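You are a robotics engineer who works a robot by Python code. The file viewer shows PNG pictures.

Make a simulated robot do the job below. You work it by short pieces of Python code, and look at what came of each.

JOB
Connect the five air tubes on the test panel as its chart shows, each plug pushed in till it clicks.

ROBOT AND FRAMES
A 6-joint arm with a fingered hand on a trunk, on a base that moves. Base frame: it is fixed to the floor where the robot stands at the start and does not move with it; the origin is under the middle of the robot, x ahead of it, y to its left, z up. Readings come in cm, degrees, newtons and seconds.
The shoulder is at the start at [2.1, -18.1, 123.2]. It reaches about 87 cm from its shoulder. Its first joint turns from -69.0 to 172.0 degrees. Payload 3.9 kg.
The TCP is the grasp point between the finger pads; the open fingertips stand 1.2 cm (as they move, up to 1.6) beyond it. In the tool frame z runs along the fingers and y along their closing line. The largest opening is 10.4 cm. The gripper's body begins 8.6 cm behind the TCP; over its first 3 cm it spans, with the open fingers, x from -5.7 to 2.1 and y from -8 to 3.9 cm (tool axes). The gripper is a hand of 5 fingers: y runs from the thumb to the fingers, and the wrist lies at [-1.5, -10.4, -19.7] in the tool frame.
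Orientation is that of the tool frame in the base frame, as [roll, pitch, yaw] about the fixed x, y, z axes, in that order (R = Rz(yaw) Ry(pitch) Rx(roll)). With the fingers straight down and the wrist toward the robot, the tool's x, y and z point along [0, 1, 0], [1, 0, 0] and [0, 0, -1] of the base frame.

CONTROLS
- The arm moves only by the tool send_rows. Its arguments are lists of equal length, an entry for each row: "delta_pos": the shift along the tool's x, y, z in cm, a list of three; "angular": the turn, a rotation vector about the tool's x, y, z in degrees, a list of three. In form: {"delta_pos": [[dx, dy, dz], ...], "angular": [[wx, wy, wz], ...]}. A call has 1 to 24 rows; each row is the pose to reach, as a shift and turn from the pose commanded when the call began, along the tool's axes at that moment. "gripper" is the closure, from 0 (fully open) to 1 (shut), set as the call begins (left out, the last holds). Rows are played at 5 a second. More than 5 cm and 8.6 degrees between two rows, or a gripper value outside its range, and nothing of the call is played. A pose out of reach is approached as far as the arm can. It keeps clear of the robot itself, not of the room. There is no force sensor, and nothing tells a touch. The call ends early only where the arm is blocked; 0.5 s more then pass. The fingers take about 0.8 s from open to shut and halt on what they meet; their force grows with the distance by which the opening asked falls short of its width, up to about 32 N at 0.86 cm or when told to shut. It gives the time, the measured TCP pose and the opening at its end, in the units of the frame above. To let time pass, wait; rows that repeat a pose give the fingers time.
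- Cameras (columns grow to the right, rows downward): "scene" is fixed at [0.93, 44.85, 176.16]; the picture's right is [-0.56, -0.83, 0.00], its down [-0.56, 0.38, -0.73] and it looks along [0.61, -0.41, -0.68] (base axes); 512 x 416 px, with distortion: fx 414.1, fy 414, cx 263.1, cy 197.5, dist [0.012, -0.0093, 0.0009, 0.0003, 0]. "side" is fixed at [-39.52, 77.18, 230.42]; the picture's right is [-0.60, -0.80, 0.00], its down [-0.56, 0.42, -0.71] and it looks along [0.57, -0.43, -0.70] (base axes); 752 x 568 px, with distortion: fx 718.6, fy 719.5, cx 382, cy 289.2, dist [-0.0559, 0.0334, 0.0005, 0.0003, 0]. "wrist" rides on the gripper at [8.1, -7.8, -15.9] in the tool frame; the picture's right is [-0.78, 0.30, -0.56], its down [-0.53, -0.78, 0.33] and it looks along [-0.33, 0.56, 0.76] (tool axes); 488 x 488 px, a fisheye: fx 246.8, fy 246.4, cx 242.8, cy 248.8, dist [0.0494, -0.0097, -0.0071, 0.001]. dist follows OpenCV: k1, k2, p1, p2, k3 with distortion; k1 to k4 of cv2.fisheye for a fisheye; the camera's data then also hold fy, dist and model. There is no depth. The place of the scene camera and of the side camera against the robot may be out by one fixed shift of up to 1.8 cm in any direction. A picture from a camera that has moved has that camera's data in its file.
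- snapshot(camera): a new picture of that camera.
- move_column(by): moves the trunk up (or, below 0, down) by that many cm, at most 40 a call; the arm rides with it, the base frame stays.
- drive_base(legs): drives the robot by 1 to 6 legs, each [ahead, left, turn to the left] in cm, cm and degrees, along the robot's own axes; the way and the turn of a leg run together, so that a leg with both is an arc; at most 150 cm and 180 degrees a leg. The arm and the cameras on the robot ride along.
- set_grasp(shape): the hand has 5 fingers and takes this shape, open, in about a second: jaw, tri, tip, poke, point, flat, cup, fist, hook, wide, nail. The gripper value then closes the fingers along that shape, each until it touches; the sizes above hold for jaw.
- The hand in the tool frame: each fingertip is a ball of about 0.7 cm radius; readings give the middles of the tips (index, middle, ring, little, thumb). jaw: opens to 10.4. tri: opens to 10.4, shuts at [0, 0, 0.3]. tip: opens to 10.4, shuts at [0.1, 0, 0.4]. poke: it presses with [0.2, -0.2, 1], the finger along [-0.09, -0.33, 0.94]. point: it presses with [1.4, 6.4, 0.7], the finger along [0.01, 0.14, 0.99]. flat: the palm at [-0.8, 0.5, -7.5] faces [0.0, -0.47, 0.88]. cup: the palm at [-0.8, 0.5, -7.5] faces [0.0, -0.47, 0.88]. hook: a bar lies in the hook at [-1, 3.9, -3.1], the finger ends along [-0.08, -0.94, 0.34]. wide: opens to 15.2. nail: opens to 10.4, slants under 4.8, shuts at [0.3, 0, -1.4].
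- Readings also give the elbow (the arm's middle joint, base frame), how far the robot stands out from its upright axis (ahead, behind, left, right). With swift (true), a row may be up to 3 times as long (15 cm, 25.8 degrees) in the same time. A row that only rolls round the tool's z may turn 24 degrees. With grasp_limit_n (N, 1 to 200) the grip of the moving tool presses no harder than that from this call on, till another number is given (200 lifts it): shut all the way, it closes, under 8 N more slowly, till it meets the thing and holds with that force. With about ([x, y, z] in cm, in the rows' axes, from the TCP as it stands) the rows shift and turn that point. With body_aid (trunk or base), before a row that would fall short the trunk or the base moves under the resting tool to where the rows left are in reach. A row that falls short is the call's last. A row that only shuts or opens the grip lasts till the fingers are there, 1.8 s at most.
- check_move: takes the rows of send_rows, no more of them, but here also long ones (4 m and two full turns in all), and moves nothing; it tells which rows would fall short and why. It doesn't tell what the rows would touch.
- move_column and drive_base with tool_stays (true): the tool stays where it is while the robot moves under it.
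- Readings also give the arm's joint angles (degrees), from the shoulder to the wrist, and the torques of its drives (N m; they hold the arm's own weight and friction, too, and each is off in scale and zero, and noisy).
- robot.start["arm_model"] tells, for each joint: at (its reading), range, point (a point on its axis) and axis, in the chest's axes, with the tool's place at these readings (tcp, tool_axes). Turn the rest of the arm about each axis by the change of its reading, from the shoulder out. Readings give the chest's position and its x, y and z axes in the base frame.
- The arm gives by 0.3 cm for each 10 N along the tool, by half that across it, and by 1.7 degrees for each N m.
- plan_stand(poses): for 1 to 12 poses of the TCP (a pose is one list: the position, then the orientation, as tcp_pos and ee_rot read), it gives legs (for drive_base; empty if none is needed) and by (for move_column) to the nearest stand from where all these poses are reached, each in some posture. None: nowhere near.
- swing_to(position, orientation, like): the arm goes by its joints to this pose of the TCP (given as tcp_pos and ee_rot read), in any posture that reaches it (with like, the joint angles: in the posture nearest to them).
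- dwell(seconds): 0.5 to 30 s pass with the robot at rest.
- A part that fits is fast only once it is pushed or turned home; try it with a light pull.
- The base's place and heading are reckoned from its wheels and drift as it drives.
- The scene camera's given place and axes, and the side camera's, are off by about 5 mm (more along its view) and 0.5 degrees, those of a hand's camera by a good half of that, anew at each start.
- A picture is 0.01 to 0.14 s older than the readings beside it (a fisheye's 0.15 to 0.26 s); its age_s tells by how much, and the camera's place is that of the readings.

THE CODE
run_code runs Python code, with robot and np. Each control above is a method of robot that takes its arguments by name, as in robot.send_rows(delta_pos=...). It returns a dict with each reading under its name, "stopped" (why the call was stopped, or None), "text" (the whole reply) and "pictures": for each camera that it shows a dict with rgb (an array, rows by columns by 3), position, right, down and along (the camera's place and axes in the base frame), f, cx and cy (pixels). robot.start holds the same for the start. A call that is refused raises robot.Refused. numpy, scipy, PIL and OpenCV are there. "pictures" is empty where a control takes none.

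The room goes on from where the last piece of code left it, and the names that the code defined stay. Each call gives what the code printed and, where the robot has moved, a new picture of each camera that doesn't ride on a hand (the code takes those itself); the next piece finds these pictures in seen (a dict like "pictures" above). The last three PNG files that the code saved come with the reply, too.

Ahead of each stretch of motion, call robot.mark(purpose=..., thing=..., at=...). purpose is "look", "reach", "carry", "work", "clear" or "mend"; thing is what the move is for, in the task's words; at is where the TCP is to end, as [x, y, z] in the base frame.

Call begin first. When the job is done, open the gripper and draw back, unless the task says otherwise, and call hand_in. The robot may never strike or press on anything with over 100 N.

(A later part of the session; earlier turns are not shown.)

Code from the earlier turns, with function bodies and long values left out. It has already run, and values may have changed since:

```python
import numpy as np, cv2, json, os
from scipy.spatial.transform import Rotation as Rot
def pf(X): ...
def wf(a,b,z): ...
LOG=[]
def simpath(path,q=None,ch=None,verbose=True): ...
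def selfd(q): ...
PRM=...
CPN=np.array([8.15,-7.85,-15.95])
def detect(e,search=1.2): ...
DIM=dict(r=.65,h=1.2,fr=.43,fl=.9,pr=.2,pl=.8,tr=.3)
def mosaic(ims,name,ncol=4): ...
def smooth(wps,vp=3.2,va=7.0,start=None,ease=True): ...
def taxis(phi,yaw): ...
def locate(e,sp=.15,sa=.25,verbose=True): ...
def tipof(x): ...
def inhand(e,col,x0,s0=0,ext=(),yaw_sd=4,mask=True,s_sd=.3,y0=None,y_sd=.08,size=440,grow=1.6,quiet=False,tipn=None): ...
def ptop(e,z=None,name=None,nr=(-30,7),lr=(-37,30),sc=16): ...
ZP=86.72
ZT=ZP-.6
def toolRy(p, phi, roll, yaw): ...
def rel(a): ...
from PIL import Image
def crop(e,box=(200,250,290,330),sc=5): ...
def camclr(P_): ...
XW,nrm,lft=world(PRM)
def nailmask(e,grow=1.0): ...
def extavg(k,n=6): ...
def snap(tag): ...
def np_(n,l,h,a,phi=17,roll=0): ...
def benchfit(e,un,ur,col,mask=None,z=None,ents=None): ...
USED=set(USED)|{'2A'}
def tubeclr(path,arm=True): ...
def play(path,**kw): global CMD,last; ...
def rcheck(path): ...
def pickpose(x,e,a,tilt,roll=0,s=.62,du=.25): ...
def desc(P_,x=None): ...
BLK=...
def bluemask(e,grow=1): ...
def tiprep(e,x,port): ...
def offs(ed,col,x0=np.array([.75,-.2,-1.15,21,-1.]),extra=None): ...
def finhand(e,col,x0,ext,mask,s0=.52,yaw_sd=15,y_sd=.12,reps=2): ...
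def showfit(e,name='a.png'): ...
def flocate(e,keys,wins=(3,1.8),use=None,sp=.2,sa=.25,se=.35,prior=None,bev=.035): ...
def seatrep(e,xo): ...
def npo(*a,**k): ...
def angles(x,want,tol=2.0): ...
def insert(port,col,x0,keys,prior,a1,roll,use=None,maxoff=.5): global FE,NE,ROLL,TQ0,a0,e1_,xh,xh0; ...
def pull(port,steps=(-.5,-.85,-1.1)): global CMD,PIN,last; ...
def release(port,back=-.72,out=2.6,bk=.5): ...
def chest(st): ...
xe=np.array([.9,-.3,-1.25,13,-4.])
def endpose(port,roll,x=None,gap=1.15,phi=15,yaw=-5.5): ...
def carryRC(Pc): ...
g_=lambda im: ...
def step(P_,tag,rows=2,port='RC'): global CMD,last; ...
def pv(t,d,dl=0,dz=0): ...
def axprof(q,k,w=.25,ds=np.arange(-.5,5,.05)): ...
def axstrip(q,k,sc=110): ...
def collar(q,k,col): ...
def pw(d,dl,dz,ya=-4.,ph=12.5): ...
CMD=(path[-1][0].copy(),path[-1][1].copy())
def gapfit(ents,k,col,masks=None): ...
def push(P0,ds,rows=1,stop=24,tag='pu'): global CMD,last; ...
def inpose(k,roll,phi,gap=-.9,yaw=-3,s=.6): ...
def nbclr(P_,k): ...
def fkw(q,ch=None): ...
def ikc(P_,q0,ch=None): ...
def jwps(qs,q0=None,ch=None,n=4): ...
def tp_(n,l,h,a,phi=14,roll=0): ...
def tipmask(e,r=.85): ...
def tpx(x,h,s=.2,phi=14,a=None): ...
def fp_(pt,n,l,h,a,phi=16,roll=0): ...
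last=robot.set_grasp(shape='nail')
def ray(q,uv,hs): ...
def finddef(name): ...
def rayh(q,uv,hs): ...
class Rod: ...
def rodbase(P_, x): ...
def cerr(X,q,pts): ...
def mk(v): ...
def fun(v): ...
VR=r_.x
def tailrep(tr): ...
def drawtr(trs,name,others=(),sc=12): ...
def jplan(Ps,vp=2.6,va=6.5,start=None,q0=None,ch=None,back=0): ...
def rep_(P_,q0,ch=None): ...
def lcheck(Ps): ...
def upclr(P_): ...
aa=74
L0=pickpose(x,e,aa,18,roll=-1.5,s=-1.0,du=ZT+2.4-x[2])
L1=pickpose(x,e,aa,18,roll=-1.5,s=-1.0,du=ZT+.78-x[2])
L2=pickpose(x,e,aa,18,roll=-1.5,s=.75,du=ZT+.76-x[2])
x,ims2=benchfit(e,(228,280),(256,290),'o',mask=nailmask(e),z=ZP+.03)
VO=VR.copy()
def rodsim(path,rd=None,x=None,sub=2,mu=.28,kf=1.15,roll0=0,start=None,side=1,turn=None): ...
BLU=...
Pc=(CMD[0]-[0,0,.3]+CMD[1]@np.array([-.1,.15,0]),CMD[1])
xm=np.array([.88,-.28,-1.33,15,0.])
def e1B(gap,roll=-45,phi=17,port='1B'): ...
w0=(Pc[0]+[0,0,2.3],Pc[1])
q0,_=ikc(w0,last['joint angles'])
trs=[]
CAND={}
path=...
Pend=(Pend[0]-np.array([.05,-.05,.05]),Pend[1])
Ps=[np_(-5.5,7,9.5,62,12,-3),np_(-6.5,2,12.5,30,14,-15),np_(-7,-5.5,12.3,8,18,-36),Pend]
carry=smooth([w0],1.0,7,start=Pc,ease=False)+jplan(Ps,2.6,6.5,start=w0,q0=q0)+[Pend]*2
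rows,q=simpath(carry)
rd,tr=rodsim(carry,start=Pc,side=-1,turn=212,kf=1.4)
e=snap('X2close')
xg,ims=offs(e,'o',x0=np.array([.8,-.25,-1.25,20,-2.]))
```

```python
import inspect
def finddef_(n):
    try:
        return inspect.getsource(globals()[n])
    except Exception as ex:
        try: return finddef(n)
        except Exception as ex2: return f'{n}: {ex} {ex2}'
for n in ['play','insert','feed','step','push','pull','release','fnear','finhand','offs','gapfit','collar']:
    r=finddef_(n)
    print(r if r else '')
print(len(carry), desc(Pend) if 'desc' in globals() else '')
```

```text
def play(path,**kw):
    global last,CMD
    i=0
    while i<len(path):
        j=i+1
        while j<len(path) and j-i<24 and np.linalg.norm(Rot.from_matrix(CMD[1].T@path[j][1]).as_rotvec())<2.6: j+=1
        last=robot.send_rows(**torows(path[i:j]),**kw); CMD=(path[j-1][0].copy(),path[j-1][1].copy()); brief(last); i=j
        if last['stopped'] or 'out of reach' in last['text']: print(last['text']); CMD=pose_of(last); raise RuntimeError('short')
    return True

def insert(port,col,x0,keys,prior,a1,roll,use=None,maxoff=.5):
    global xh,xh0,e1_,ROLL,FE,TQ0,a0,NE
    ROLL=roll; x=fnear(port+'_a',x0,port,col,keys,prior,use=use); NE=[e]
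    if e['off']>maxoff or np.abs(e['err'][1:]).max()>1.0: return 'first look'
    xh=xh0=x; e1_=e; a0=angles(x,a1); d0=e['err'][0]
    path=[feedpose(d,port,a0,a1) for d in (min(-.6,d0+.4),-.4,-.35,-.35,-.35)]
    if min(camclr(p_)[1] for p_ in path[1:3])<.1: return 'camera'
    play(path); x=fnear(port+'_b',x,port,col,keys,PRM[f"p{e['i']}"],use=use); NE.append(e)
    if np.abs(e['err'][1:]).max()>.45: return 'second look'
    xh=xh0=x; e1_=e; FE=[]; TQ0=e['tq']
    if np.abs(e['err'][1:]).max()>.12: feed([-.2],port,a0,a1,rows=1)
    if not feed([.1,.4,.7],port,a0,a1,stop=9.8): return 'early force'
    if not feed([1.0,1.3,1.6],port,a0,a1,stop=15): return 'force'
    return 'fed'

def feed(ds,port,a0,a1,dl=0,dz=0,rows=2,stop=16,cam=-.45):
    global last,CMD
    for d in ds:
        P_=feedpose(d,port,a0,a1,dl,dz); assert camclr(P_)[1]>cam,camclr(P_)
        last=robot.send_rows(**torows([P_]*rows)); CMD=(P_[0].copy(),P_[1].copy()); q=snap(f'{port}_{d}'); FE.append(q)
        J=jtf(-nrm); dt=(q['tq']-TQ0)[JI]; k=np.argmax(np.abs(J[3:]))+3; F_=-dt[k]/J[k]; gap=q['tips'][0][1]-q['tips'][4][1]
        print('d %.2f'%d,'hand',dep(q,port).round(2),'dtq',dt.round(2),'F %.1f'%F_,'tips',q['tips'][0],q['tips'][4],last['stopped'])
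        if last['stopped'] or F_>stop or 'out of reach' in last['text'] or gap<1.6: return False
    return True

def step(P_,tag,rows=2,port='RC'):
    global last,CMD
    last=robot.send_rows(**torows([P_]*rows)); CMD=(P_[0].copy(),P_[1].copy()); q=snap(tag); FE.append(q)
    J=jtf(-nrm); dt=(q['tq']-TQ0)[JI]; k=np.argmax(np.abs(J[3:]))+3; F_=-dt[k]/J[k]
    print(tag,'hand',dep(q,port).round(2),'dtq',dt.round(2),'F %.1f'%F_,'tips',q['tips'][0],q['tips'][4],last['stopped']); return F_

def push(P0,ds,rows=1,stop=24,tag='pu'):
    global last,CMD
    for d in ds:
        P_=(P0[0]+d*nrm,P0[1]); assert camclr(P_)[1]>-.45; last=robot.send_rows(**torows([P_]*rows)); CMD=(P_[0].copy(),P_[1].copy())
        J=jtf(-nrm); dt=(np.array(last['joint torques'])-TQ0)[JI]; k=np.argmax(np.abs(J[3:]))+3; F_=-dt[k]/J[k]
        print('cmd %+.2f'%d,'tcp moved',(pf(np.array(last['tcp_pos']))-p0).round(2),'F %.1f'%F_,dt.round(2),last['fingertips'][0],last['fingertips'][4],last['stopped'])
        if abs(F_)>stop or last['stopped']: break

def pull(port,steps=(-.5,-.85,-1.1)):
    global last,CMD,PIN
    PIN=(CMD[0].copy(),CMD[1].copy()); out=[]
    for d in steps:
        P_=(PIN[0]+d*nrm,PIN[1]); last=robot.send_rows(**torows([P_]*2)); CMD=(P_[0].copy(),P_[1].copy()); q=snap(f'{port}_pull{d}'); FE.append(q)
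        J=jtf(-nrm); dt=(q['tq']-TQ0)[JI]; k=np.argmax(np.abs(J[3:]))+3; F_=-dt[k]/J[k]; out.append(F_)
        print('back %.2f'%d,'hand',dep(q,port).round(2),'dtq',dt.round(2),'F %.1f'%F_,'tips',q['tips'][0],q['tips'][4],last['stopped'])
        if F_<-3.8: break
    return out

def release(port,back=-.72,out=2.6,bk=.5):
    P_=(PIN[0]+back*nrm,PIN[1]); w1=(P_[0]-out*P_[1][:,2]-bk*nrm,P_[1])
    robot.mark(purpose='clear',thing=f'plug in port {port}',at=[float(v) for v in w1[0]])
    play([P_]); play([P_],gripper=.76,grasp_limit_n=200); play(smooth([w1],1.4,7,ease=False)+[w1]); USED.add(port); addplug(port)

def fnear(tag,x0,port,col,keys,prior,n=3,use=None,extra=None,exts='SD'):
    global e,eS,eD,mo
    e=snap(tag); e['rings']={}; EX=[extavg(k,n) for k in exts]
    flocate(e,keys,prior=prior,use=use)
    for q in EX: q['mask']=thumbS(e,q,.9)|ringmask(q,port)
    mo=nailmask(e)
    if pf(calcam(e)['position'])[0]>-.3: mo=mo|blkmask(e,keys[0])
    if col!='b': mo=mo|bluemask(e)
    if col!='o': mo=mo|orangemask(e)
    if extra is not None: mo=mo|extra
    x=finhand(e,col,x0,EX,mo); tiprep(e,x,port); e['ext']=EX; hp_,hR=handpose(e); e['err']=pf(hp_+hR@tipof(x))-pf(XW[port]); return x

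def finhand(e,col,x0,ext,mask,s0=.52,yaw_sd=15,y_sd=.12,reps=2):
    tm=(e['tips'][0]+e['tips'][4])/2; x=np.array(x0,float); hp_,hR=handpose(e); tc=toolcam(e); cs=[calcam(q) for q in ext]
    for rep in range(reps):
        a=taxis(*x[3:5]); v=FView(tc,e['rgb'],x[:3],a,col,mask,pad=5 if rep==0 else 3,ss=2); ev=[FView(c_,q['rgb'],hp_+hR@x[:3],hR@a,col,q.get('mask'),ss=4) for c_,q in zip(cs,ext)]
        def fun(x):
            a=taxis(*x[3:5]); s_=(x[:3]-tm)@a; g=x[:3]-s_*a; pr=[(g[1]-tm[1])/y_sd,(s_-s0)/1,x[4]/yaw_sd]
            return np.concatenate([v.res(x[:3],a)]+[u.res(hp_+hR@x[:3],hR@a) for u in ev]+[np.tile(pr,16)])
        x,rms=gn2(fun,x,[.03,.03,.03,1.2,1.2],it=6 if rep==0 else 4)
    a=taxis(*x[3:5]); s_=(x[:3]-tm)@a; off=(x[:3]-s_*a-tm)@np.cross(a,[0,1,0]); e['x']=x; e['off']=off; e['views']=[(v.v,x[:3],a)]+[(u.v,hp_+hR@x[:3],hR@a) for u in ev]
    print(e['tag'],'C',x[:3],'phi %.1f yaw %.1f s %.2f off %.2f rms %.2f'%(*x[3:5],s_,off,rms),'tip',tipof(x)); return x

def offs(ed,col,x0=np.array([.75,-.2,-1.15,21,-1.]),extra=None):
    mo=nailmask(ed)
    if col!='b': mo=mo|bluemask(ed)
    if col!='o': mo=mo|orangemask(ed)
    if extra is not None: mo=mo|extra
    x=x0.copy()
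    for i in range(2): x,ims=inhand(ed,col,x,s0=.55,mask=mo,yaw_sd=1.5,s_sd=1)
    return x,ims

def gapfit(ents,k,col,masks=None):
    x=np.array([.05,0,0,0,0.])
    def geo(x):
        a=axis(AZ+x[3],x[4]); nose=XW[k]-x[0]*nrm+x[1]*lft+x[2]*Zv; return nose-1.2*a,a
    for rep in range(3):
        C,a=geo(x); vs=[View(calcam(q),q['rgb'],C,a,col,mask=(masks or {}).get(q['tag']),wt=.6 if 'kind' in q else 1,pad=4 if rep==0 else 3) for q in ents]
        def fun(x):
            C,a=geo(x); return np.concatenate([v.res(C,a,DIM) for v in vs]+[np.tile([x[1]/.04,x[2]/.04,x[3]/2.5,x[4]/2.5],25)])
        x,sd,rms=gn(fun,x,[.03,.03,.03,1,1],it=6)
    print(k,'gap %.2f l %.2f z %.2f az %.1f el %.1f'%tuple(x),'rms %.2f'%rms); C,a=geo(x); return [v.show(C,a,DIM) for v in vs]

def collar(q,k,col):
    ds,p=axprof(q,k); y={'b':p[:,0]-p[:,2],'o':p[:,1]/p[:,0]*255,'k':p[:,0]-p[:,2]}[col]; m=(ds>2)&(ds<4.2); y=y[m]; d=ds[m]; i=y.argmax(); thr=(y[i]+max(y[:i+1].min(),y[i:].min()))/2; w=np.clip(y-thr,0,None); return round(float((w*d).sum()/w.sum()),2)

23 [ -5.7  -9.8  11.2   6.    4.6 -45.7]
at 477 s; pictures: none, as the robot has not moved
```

```python
for n in ['snap','detect','locate','flocate','tiprep','angles','feedpose','aim','pivot','e1B','inpose','endpose','portpose','camclr','simpath','jplan','dep','tipof','taxis','desc','np_','pickpose']:
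    r=finddef_(n)
    print(r if r else '')
for p in carry: print(desc(p))
print(desc(CMD))
```

```text
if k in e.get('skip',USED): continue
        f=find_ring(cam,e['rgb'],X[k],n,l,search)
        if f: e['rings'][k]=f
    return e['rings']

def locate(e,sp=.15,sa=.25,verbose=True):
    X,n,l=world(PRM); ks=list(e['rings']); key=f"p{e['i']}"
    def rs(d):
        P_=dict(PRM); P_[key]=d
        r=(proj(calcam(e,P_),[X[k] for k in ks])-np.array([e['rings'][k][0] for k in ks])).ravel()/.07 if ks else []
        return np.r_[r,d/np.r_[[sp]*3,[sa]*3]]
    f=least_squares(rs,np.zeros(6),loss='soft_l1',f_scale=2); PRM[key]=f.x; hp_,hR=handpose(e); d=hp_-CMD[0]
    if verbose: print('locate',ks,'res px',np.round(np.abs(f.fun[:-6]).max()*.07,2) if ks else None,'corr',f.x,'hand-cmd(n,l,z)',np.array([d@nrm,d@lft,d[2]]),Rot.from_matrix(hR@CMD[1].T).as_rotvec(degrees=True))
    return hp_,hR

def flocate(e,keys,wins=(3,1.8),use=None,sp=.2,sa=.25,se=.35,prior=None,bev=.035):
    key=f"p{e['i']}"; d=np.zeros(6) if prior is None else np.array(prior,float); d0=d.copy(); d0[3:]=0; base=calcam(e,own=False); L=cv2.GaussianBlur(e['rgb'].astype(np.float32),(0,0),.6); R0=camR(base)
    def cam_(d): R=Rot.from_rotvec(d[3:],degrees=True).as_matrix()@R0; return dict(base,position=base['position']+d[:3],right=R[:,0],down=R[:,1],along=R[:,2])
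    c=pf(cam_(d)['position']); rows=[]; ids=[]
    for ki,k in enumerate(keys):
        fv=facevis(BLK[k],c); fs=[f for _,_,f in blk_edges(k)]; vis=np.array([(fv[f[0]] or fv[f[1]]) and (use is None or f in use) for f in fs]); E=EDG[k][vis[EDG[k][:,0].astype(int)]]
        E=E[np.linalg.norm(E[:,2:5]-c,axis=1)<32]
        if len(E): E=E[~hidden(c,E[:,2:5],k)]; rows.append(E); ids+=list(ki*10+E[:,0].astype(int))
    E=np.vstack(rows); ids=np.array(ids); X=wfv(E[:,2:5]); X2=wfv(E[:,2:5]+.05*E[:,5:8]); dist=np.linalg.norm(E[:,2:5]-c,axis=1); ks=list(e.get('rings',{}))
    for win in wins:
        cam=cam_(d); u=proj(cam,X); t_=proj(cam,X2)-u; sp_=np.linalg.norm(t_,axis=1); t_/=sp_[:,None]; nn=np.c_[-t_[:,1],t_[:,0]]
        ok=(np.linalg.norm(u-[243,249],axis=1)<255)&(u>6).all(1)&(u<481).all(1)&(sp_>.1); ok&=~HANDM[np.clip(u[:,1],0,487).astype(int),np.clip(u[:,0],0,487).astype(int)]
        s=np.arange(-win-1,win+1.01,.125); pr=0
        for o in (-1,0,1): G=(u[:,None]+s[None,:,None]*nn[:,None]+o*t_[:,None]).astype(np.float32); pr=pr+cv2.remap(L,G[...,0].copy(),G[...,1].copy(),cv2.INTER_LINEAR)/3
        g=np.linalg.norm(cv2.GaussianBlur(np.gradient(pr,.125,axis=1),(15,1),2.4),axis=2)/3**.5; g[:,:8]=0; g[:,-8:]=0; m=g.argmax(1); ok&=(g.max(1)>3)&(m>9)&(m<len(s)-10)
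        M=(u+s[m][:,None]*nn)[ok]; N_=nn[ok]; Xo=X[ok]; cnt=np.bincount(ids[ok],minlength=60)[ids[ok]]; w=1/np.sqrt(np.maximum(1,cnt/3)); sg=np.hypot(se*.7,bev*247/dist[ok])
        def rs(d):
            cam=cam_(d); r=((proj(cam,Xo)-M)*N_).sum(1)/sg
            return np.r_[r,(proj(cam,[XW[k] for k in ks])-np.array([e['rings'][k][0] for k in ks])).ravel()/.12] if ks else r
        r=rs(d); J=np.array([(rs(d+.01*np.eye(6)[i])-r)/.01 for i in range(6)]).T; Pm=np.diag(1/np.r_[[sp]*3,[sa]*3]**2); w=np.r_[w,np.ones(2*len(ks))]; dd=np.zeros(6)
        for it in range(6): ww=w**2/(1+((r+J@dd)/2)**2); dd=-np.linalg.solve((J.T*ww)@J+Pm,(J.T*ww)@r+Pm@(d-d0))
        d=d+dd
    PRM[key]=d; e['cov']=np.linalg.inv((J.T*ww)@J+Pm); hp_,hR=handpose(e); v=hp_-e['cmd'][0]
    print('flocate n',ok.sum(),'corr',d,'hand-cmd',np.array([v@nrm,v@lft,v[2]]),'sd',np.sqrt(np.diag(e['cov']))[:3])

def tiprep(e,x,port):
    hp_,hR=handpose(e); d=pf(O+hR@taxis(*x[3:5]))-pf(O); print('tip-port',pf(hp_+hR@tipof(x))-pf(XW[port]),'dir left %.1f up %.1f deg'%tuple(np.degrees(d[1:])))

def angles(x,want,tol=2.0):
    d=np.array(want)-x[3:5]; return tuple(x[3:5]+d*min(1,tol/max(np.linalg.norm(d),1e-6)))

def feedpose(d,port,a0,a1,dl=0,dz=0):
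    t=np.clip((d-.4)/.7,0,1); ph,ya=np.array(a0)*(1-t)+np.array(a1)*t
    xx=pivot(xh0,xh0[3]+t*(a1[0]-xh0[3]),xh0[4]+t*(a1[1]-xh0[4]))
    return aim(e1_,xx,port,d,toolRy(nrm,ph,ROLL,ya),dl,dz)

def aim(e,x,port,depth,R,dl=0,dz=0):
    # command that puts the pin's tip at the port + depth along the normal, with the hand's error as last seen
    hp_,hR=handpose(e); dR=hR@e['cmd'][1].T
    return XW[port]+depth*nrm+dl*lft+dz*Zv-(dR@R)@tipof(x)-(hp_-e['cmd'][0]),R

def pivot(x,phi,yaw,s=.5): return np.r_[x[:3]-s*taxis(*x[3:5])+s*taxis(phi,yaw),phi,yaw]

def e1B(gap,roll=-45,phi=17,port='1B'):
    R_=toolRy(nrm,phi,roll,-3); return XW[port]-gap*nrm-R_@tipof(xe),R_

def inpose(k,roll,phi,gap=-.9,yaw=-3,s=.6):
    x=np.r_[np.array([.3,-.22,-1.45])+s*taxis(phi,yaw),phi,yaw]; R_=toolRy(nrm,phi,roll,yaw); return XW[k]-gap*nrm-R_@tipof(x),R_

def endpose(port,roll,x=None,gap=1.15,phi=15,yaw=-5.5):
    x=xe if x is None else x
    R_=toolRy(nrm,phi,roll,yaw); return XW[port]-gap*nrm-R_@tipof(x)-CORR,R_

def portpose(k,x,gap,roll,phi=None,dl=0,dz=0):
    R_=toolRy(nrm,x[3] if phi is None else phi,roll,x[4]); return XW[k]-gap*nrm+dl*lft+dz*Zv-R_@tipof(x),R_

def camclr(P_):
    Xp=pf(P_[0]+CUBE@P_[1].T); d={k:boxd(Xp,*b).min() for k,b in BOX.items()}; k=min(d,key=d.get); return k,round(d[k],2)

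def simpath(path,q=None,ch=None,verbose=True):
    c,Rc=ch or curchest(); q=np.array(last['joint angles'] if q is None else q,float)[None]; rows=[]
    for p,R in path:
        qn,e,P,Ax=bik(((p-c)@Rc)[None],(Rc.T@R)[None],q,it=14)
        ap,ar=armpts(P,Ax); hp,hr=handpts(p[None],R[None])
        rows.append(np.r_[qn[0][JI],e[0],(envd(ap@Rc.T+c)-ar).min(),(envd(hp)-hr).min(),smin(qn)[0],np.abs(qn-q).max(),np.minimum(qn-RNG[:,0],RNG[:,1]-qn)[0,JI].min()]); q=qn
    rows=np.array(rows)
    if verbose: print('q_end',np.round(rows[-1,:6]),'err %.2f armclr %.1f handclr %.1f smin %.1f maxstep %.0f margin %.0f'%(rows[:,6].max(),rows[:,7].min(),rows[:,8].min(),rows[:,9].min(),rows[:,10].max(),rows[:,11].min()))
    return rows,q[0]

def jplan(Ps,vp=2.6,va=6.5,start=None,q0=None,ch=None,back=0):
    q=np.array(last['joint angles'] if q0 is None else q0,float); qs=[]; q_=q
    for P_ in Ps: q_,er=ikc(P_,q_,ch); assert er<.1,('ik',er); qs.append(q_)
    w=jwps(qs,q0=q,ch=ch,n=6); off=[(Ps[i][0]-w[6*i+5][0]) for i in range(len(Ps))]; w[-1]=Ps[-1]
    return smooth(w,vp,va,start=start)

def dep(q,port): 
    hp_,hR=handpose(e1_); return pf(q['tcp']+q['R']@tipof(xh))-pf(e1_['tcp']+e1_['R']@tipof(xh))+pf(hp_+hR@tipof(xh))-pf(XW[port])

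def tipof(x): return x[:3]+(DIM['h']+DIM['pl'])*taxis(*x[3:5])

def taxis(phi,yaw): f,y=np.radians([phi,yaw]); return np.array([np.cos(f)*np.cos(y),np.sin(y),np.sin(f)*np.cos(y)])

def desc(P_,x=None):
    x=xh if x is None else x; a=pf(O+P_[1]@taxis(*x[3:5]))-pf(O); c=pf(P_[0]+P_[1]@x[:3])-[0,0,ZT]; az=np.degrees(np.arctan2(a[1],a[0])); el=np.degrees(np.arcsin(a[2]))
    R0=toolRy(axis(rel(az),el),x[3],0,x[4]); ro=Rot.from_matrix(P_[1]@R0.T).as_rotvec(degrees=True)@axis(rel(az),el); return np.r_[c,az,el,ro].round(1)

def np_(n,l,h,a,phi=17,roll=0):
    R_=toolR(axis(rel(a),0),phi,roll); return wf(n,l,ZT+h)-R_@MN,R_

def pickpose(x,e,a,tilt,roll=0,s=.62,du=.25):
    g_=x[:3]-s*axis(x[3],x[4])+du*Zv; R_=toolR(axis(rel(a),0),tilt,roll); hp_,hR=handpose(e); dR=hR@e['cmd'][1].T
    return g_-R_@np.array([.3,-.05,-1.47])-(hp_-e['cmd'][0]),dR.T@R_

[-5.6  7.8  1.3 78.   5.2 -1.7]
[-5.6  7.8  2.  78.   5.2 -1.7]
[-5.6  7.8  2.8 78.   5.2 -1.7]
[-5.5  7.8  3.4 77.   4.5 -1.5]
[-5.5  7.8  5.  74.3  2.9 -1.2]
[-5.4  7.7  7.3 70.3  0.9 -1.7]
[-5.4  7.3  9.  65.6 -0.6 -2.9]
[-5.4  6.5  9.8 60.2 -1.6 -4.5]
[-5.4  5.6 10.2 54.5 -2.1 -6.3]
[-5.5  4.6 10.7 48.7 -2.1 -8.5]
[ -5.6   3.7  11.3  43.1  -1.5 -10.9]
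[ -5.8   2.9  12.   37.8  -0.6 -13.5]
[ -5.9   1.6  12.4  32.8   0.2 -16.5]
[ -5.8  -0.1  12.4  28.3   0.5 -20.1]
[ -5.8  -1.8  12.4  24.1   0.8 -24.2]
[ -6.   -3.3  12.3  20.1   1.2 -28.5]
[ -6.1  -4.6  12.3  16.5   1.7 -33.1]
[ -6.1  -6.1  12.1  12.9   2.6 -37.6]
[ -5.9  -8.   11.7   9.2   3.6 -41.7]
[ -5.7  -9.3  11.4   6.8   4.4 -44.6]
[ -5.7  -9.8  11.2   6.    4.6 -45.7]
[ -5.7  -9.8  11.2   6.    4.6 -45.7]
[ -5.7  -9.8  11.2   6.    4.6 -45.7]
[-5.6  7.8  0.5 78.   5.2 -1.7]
at 477 s; pictures: none, as the robot has not moved
```

```python
robot.mark(purpose='carry',thing='orange plug to port VALVE 1B',at=list(map(float,Pend[0])))
play(carry,gripper=1.0,grasp_limit_n=20)
e=snap('o2_1B_pre'); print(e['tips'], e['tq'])
from PIL import Image
Image.fromarray(e['rgb']).resize((976,976),Image.LANCZOS).save('w.png')
for n in ['snap','detect','showfit','crop','bigview','extavg','ptop','g_','mosaic']:
    r=finddef_(n)
    print(r if r else '')
```

```text
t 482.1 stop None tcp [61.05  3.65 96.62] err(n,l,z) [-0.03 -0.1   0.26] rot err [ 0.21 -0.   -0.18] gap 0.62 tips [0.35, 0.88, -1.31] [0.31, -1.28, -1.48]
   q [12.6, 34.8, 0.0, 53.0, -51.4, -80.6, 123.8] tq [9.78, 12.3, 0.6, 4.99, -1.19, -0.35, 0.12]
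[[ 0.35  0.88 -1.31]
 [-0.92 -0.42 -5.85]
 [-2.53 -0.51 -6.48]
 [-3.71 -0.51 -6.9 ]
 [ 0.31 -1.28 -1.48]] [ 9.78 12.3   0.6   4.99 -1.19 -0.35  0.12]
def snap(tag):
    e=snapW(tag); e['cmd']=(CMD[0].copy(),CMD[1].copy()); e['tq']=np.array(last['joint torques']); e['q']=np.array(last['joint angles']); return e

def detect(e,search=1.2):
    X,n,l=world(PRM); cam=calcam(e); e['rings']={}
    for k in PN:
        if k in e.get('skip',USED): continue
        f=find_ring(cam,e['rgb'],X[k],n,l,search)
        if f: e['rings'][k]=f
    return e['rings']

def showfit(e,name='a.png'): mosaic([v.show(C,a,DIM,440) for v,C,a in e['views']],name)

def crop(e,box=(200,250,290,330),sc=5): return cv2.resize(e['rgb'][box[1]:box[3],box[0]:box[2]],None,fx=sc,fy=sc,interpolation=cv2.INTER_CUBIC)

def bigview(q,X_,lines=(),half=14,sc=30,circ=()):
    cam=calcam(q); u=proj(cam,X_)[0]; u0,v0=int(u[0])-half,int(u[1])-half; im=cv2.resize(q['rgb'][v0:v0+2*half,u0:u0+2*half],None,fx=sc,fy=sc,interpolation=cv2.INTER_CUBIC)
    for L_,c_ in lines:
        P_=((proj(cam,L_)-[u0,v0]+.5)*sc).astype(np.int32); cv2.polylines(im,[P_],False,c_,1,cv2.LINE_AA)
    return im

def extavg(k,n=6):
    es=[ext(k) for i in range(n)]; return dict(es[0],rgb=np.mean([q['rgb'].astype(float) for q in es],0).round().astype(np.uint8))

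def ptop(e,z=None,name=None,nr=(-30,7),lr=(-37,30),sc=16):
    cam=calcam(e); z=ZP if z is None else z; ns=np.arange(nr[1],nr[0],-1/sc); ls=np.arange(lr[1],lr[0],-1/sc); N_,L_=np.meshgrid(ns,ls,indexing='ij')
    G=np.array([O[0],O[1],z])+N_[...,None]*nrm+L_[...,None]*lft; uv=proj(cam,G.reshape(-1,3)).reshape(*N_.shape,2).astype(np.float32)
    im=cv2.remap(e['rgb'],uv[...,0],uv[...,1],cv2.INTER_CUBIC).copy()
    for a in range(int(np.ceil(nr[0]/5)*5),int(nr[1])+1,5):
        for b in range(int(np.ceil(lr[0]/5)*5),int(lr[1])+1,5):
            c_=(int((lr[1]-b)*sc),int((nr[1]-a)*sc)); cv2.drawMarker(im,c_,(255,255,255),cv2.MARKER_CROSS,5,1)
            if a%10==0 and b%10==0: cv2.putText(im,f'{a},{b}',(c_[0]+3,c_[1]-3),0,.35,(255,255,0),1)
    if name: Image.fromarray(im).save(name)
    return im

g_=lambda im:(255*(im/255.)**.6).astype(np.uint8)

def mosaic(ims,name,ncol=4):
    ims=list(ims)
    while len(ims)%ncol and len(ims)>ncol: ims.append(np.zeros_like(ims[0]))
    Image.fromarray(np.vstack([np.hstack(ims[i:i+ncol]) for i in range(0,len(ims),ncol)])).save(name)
at 482 s; pictures: scene, side, w.png
```

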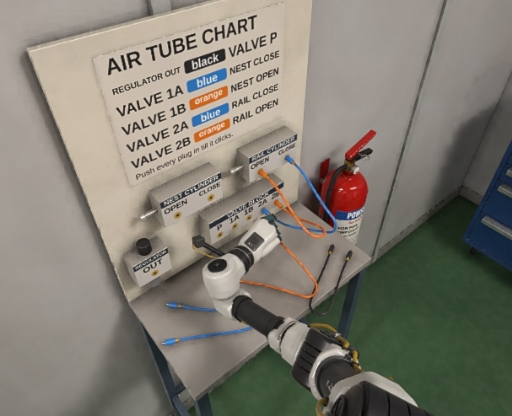

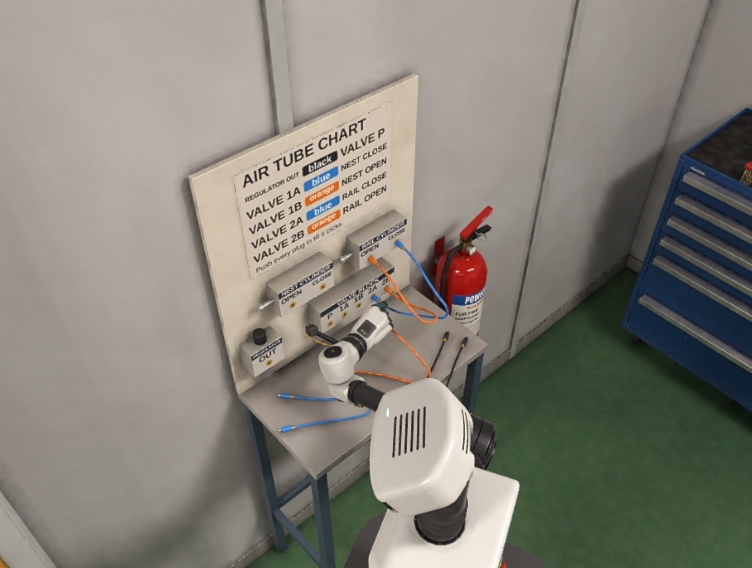

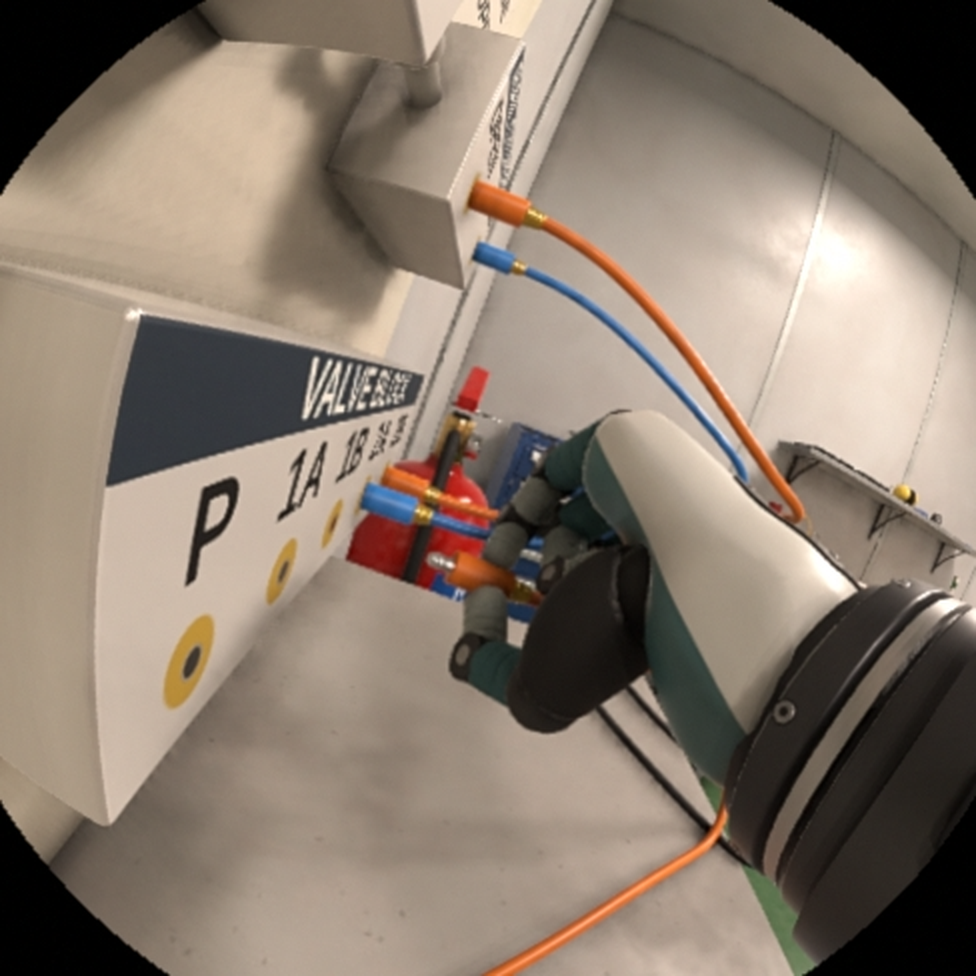

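```python
print(USED, list(BLK))
print(detect(e).keys())
locate(e)
flocate(e,['valve'] if 'valve' in BLK else [list(BLK)[0]],prior=PRM[f"p{e['i']}"])
x,ims=offs(e,'o',x0=xg.copy())
print(x)
EX=[extavg(k,3) for k in 'SD']
Image.fromarray(np.hstack([crop(e,(195,255,290,325),7)]+[])).save('a.png')
ptop(EX[0],name='b.png');
```

```text
{'RO', '2A', 'RC', '2B'} ['valve', 'reg', 'nest', 'rail']
dict_keys(['P', '1A', '1B'])
locate ['P', '1A', '1B'] res px 0.09 corr [ 0.14 -0.02 -0.2  -0.05 -0.01 -0.06] hand-cmd(n,l,z) [ 0.08 -0.14  0.07] [ 0.16 -0.02 -0.24]
flocate n 65 corr [ 0.14 -0.03 -0.25 -0.21 -0.13 -0.07] hand-cmd [ 0.09 -0.16  0.07] sd [0.02 0.01 0.02]
o2_1B_pre C [ 0.57 -0.02 -0.85] phi 22.2 yaw 0.1 s 0.43 off [-0.16  0.18  0.38] tip [ 2.52 -0.02 -0.05] rms 3.60
o2_1B_pre C [ 0.57 -0.02 -0.85] phi 22.2 yaw 0.1 s 0.43 off [-0.16  0.18  0.38] tip [ 2.52 -0.02 -0.05] rms 3.59
[ 0.57 -0.02 -0.85 22.22  0.14]
at 484 s; pictures: a.png, b.png
```

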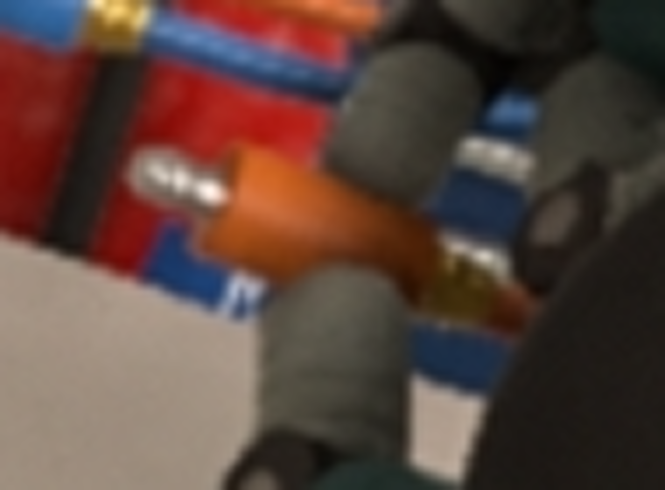

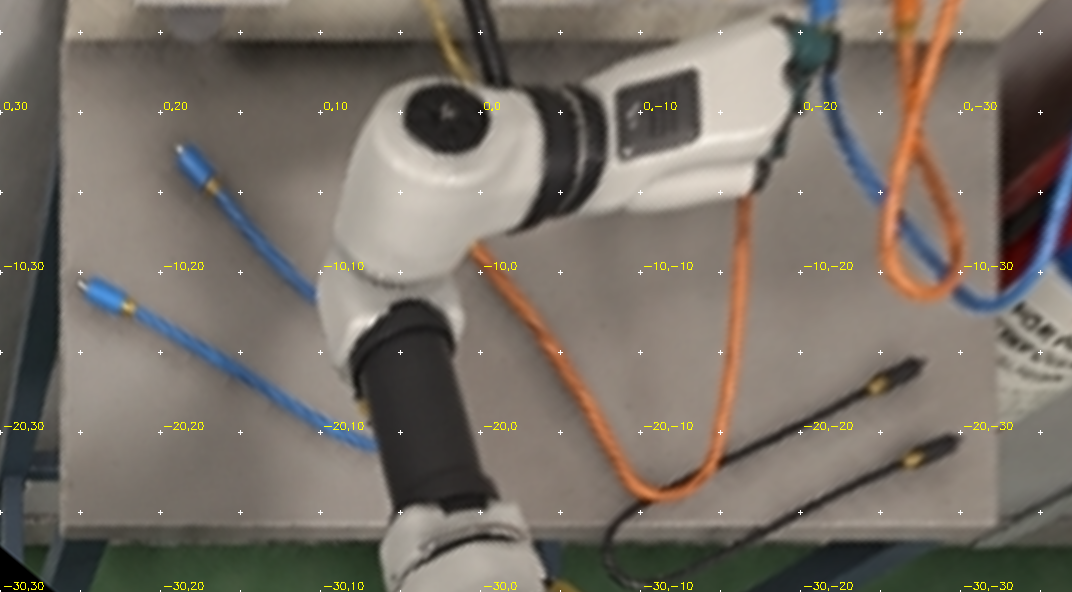

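```python
for n in ['inhand','nailmask','bluemask','orangemask','blkmask','thumbS','ringmask']:
    r=finddef_(n); print(r if r else '')
def redmask(q):
    im=q['rgb'].astype(float); m=(im[...,0]>90)&(im[...,1]<.33*im[...,0])&(im[...,2]>.6*im[...,1]); return m
print(e['rgb'][262:290:2,210:250:3].transpose(2,0,1))
```

```text
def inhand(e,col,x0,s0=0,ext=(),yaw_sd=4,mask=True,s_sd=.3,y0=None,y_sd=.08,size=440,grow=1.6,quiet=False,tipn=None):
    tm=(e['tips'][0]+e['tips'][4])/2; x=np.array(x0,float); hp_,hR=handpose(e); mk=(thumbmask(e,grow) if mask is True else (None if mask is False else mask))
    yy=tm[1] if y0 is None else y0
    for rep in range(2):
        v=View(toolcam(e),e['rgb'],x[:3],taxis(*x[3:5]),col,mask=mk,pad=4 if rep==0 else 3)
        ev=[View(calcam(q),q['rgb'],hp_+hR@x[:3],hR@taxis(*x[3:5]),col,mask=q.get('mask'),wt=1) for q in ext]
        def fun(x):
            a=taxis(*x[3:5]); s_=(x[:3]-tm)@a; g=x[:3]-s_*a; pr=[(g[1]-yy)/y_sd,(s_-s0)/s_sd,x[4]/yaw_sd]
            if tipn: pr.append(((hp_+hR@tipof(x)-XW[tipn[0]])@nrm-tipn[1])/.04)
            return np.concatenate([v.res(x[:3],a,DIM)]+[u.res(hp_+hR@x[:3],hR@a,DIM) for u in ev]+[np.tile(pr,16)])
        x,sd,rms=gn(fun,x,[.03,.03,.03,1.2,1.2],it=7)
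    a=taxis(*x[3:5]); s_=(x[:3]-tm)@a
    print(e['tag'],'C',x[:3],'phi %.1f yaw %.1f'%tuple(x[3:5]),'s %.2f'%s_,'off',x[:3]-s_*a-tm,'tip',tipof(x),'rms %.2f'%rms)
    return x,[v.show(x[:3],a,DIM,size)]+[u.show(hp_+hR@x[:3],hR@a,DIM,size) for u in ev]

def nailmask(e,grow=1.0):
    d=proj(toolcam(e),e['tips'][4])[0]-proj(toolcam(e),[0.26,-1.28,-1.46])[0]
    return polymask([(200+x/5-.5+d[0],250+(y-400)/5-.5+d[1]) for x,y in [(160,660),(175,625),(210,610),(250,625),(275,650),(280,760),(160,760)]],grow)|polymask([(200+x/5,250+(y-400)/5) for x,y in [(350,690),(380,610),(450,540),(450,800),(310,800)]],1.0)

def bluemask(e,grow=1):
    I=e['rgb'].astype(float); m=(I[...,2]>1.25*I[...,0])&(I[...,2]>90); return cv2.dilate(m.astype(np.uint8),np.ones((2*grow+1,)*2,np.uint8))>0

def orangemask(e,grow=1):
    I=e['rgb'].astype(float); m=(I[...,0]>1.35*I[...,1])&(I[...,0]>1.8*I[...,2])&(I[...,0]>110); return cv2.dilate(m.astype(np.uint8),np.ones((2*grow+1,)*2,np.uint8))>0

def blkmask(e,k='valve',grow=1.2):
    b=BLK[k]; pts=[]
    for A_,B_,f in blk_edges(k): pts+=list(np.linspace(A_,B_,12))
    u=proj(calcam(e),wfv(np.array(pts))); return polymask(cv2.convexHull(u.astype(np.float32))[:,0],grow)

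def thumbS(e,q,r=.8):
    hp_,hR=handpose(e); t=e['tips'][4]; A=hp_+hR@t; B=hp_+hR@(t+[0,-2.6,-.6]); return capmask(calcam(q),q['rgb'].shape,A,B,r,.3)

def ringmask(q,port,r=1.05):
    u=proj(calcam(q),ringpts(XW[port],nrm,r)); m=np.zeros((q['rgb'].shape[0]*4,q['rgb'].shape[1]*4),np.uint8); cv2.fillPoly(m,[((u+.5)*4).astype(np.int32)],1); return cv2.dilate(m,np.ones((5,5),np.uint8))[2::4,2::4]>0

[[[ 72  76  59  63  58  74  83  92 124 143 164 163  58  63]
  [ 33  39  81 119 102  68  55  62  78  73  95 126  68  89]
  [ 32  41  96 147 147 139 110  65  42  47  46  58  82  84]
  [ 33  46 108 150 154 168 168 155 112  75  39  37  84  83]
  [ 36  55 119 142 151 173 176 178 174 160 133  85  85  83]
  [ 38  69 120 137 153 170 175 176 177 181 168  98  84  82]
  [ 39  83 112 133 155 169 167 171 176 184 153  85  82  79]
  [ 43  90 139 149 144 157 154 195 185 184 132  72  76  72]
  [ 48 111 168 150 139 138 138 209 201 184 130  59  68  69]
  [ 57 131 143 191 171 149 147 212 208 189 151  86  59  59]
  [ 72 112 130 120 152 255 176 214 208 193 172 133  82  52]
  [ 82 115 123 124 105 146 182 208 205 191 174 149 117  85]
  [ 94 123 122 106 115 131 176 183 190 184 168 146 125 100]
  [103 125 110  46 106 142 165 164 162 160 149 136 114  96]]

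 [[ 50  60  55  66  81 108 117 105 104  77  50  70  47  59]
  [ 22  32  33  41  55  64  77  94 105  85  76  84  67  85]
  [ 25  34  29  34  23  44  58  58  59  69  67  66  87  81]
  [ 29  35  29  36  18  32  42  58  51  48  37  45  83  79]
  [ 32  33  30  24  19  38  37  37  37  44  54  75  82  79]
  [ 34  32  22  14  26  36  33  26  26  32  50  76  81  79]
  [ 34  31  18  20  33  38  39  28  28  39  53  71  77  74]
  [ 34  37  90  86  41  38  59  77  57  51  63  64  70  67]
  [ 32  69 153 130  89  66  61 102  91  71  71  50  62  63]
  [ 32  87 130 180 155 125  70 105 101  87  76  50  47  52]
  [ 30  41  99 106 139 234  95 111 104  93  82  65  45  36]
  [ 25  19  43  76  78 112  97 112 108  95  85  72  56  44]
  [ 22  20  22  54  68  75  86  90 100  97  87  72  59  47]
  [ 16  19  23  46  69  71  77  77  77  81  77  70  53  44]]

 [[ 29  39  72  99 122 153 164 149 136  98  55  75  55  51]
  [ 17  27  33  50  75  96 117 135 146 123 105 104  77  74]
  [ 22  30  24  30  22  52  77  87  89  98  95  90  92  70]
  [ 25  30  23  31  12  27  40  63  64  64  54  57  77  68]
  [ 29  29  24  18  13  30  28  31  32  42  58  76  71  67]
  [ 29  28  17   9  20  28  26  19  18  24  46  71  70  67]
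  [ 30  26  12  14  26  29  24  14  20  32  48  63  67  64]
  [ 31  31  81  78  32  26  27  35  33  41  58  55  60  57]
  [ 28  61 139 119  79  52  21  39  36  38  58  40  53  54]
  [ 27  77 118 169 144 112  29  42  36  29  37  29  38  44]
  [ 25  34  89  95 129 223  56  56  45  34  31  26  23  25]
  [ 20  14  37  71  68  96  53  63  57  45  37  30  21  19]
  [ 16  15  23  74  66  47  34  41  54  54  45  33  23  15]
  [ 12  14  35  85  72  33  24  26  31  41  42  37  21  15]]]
at 484 s; pictures: none, as the robot has not moved
```

```python
mo=nailmask(e)|bluemask(e,0)
outs=[]
for x0 in (xg.copy(),np.array([.73,-.2,-1.23,22,0.])):
    x=x0
    for i in range(2): x,ims=inhand(e,'o',x,s0=.55,mask=mo,yaw_sd=2,s_sd=1,y_sd=.008)
    outs+=ims
x1=x.copy()
xf=finhand(e,'o',x1,[],mo,y_sd=.008,yaw_sd=3); outs+=[v.show(C,a,DIM,440) for v,C,a in e['views']]
mosaic(outs,'a.png'); tiprep(e,x1,'1B'); tiprep(e,xf,'1B'); print(DIM)
```

```text
o2_1B_pre C [ 0.73 -0.19 -1.18] phi 23.0 yaw 0.5 s 0.45 off [-0.02  0.    0.04] tip [ 2.66 -0.17 -0.36] rms 3.62
o2_1B_pre C [ 0.72 -0.19 -1.18] phi 23.3 yaw 0.7 s 0.44 off [-0.02  0.    0.04] tip [ 2.65 -0.17 -0.35] rms 3.62
o2_1B_pre C [ 0.72 -0.19 -1.19] phi 22.9 yaw 0.4 s 0.44 off [-0.02  0.    0.04] tip [ 2.65 -0.18 -0.37] rms 3.62
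o2_1B_pre C [ 0.71 -0.19 -1.18] phi 23.7 yaw 0.8 s 0.44 off [-0.02  0.    0.04] tip [ 2.63 -0.16 -0.33] rms 3.62
o2_1B_pre C [ 0.72 -0.21 -1.21] phi 18.8 yaw -1.7 s 0.43 off 0.05 rms 3.62 tip [ 2.71 -0.27 -0.53]
tip-port [-3.7  -0.68 -0.15] dir left -5.5 up 0.3 deg
tip-port [-3.7  -0.46 -0.08] dir left -0.3 up 2.0 deg
{'r': 0.63, 'h': 1.2, 'fr': 0.42, 'fl': 0.77, 'pr': 0.2, 'pl': 0.9, 'tr': 0.26, 'fr2': 0.31}
at 484 s; pictures: a.png
```

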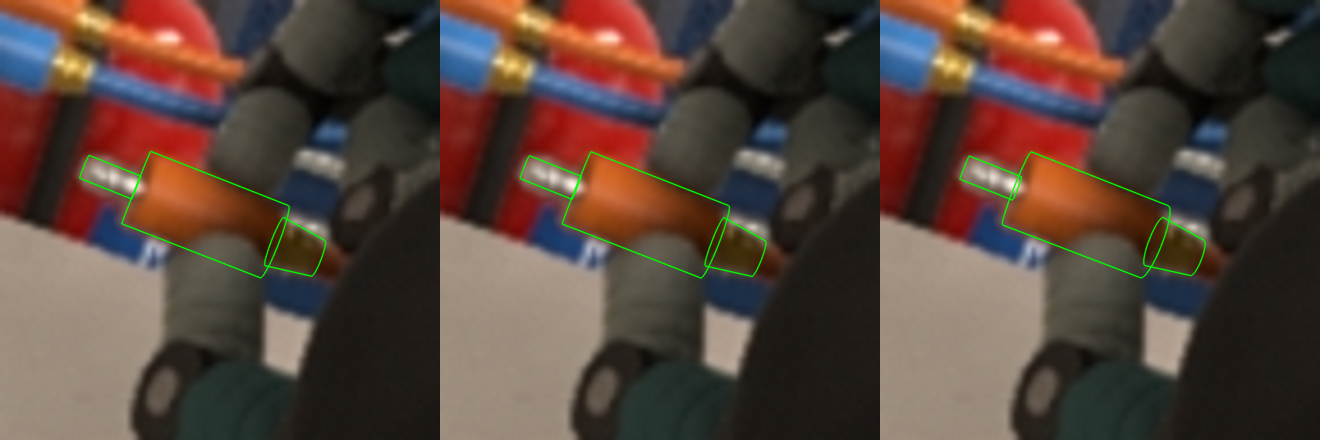

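```python
print(type(LOG),len(LOG))
its=LOG.values() if isinstance(LOG,dict) else LOG
for q in its:
    if isinstance(q,dict) and 'x' in q and 'tips' in q:
        x_=np.array(q['x']); 
        if len(x_)==5:
            tm=(q['tips'][0]+q['tips'][4])/2; a=taxis(*x_[3:5]); print(q['tag'],x_.round(2),'s %.2f'%((x_[:3]-tm)@a),'off %.2f'%q.get('off',np.nan),np.round(q.get('err',[0]),2),q['tips'][0],q['tips'][4])
print([q['tag'] for q in its if isinstance(q,dict) and 'tag' in q][-220:])
```

```text
<class 'list'> 257
near_2A_A [ 0.25 -0.31  0.67 32.16  1.57] s 0.27 off nan [0] [0.14 0.84 0.44] [ 0.08 -1.46  0.34]
in_2A_A [-0.42 -0.11  1.23 18.2   0.15] s -0.27 off nan [0] [0.26 0.34 0.44] [ 0.04 -0.61  0.28]
near_2A_3 [ 0.12 -0.14  0.35 42.17 -1.41] s 0.08 off nan [0] [0.12 0.96 0.42] [ 0.   -1.17  0.18]
ROnear2 [ 0.68 -0.35 -0.81 16.24 -3.42] s 0.51 off 0.49 [0] [ 0.3   0.82 -1.21] [ 0.37 -1.22 -1.62]
RO_a [ 0.95 -0.25 -1.3  13.79 -2.72] s 0.61 off -0.04 [-0.98 -0.29 -0.19] [ 0.32  0.85 -1.35] [ 0.37 -1.28 -1.45]
RO_b [ 0.93 -0.31 -1.35 11.86 -6.54] s 0.61 off -0.06 [-0.41 -0.01  0.24] [ 0.32  0.85 -1.35] [ 0.35 -1.31 -1.48]
RO_in [  0.72  -0.34  -1.45  15.44 -10.56] s 0.47 off -0.13 [ 0.9  -0.12  0.32] [ 0.42  0.87 -1.3 ] [ 0.09 -1.2  -1.58]
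RO_pull [ 0.97 -0.35 -1.42 12.91 -5.14] s 0.52 off -0.10 [ 0.86 -0.21  0.22] [ 0.42  0.87 -1.3 ] [ 0.47 -1.37 -1.58]
RC_0 [ 0.82 -0.3  -1.51  5.2  -7.81] s 0.47 off -0.12 [-1.29 -0.17  0.36] [ 0.45  0.9  -1.29] [ 0.25 -1.32 -1.56]
RC_1 [ 0.87 -0.35 -1.52  0.9  -4.72] s 0.53 off -0.10 [-1.26 -0.32  0.29] [ 0.45  0.9  -1.29] [ 0.25 -1.32 -1.56]
RC_1 [ 0.89 -0.37 -1.55 -1.91 -4.64] s 0.56 off -0.11 [-1.28 -0.44  0.36] [ 0.45  0.9  -1.29] [ 0.25 -1.32 -1.56]
RC_2 [ 0.84 -0.36 -1.55 -4.57 -6.72] s 0.51 off -0.08 [-1.35 -0.49  0.45] [ 0.45  0.9  -1.29] [ 0.25 -1.32 -1.56]
RC_3 [ 0.92 -0.37 -1.66 -8.16 -4.46] s 0.64 off -0.11 [-0.68 -0.2  -0.08] [ 0.36  0.89 -1.36] [ 0.25 -1.32 -1.56]
RC_5 [  0.87  -0.33  -1.65 -11.91  -6.75] s 0.60 off -0.07 [-0.72 -0.29  0.08] [ 0.36  0.89 -1.36] [ 0.25 -1.32 -1.56]
RC_6 [  0.89  -0.3   -1.62 -11.48  -7.39] s 0.61 off -0.04 [ 0.17  0.04 -0.05] [ 0.46  0.93 -1.3 ] [ 0.17 -1.26 -1.61]
RC_7 [ 0.74 -0.36 -1.48  7.87 -6.82] s 0.45 off -0.09 [0.25 0.01 0.06] [ 0.37  0.89 -1.32] [ 0.23 -1.29 -1.58]
RC_8 [ 0.52 -0.27 -1.48 14.66 -4.37] s 0.30 off -0.08 [ 0.42  0.02 -0.08] [ 0.37  0.89 -1.32] [ 0.07 -1.18 -1.62]
RC_9 [ 0.14 -0.22 -1.39 15.11 -4.46] s 0.05 off 0.04 [ 0.55  0.08 -0.15] [ 0.37  0.89 -1.32] [-0.16 -1.22 -1.56]
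RC_10 [ 0.14 -0.22 -1.39 15.11 -4.46] s 0.10 off 0.04 [ 0.68  0.15 -0.09] [ 0.37  0.89 -1.32] [-0.25 -1.12 -1.58]
RC_11 [ 0.28 -0.21 -1.39 13.49 -2.84] s 0.15 off 0.06 [ 0.66  0.12 -0.18] [ 0.37  0.89 -1.32] [-0.05 -1.11 -1.65]
RC_12 [ 0.45 -0.24 -1.38 10.63 -1.57] s 0.22 off 0.11 [ 0.68  0.08 -0.13] [ 0.41  0.79 -1.47] [ 0.1 -1.2 -1.6]
o2_1B_pre [ 0.72 -0.21 -1.21 18.76 -1.65] s 0.43 off 0.05 [0] [ 0.35  0.88 -1.31] [ 0.31 -1.28 -1.48]
['edge3', 'edge4', 'edge5', 'tri1', 'nail1', 'nail2', 'nail5', 'nail5b', 'nail12', 'nail22', 'nail22b', 'pre2A_n', 'near2A_n', 'in', 'in', 'in', 'in', 'in', 'in', 'in', 'stall', 'out', 'out', 'out', 'out', 'in2', 'in2', 'in2', 'in2', 'in2', 'out2', 'out2', 'out2', 'out2', 'out2', 'out3', 'in3', 'in3', 'in3', 'in3', 'in3', 'in3', 'in3', 'in3', 'back', 'lay', 'lay2', 'g0', 'g5', 'g22', 'glift', 'pre2A_2', 'near2', 'near2b', 'in4', 'in4', 'in4', 'in4', 'in4', 'in4', 'in4', 'pull', 'pull', 'pull', 'after2A', 'pre_b1n', 'ep3', 'pre_o1', 'g0', 'g5', 'glift', 'pre_o1t', 'seat_o1t', 'unhook', 'pre_o1n', 'pre_o1n2', 'g0', 'g5', 'glift', 'o1up', 'o1up2', 'o1rode', 'o1rode2', 'o1hang', '2Bpre', '2Bnear', '2B-.25', '2B-.2', '2Bn3', '2B_-0.2', '2B_0.1', '2B_0.4', '2Bn4', '2B_0.7', '2B_1.0', '2B_1.3', '2B_1.6', '2Bin', '2B_1.8', '2B_1.1', '2B_0.8', '2B_0.55', '2Bpull', '2Bafter', 'pre_o2', 'o2a', 'o2b', 'g5', 'glift', 'ROpre', 'ROnear', 'RO_-0.2', 'RO_0.1', 'RO_0.4', 'RO_0.7', 'pre_o2b', 'pre_o2c', 'plow0', 'plow1', 'pre_o2d', 'o2e', 'g0', 'g5', 'glift', 'ROpre2', 'ROnear2', 'o2down', 'pre_o2f', 'o2g', 'pre_o2h', 'o2i', 'g5', 'RO_a', 'RO_b', 'RO_-0.2', 'RO_0.1', 'RO_0.4', 'RO_0.7', 'RO_1.0', 'RO_1.3', 'RO_1.6', 'RO_in', 'RO_pull-0.5', 'RO_pull-0.85', 'RO_pull-1.1', 'RO_pull', 'ROafter', 'up1', 'b1pre', 'b1sl', 'b1seat', 'b1close', 'b1close2', 'RCarr',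 'RC_0', 'RC_1', 'RC_1', 'RC_2', 'RC_3', 'RC_4', 'RC_4', 'RC_4', 'RC_4', 'RC_5', 'RC_s0', 'RC_s0.08', 'RC_s0.3', 'RC_6', 'RC_p0.33', 'RC_p0.66', 'RC_p1', 'RC_p.65', 'RC_7', 'RC_p0.95', 'RC_p1.3', 'RC_p1.6', 'RC_8', 'RC_p1.9', 'RC_p2.1', 'RC_9', 'RC_10', 'RC_u1.7', 'RC_u1.35', 'RC_11', 'RC_u1.1', 'RC_u0.9', 'RC_12', 'RC_rel', 'RC_look', 'RC_look', 'RC_look', 'RC_g', 'RC_pu', 'RC_look2', 'RC_look2', 'RC_look2', 'newstand', 'bApre', 'bAseat', 'bAclose', 'bAtop', 'bAtop2', 'bAtop2', 'bAtop2', 'bAtop2', 'bAtop2', 'bApre2', 'bApre3', 'bAseat2', 'bAclose2', 'bAtop3', 'bAtop4', 'bAtop5', 'bAlay1', 'bAlaid', 'hook', 'X2pre', 'X2seat', 'X2close', 'o2_1B_pre']
at 484 s; pictures: none, as the robot has not moved
```

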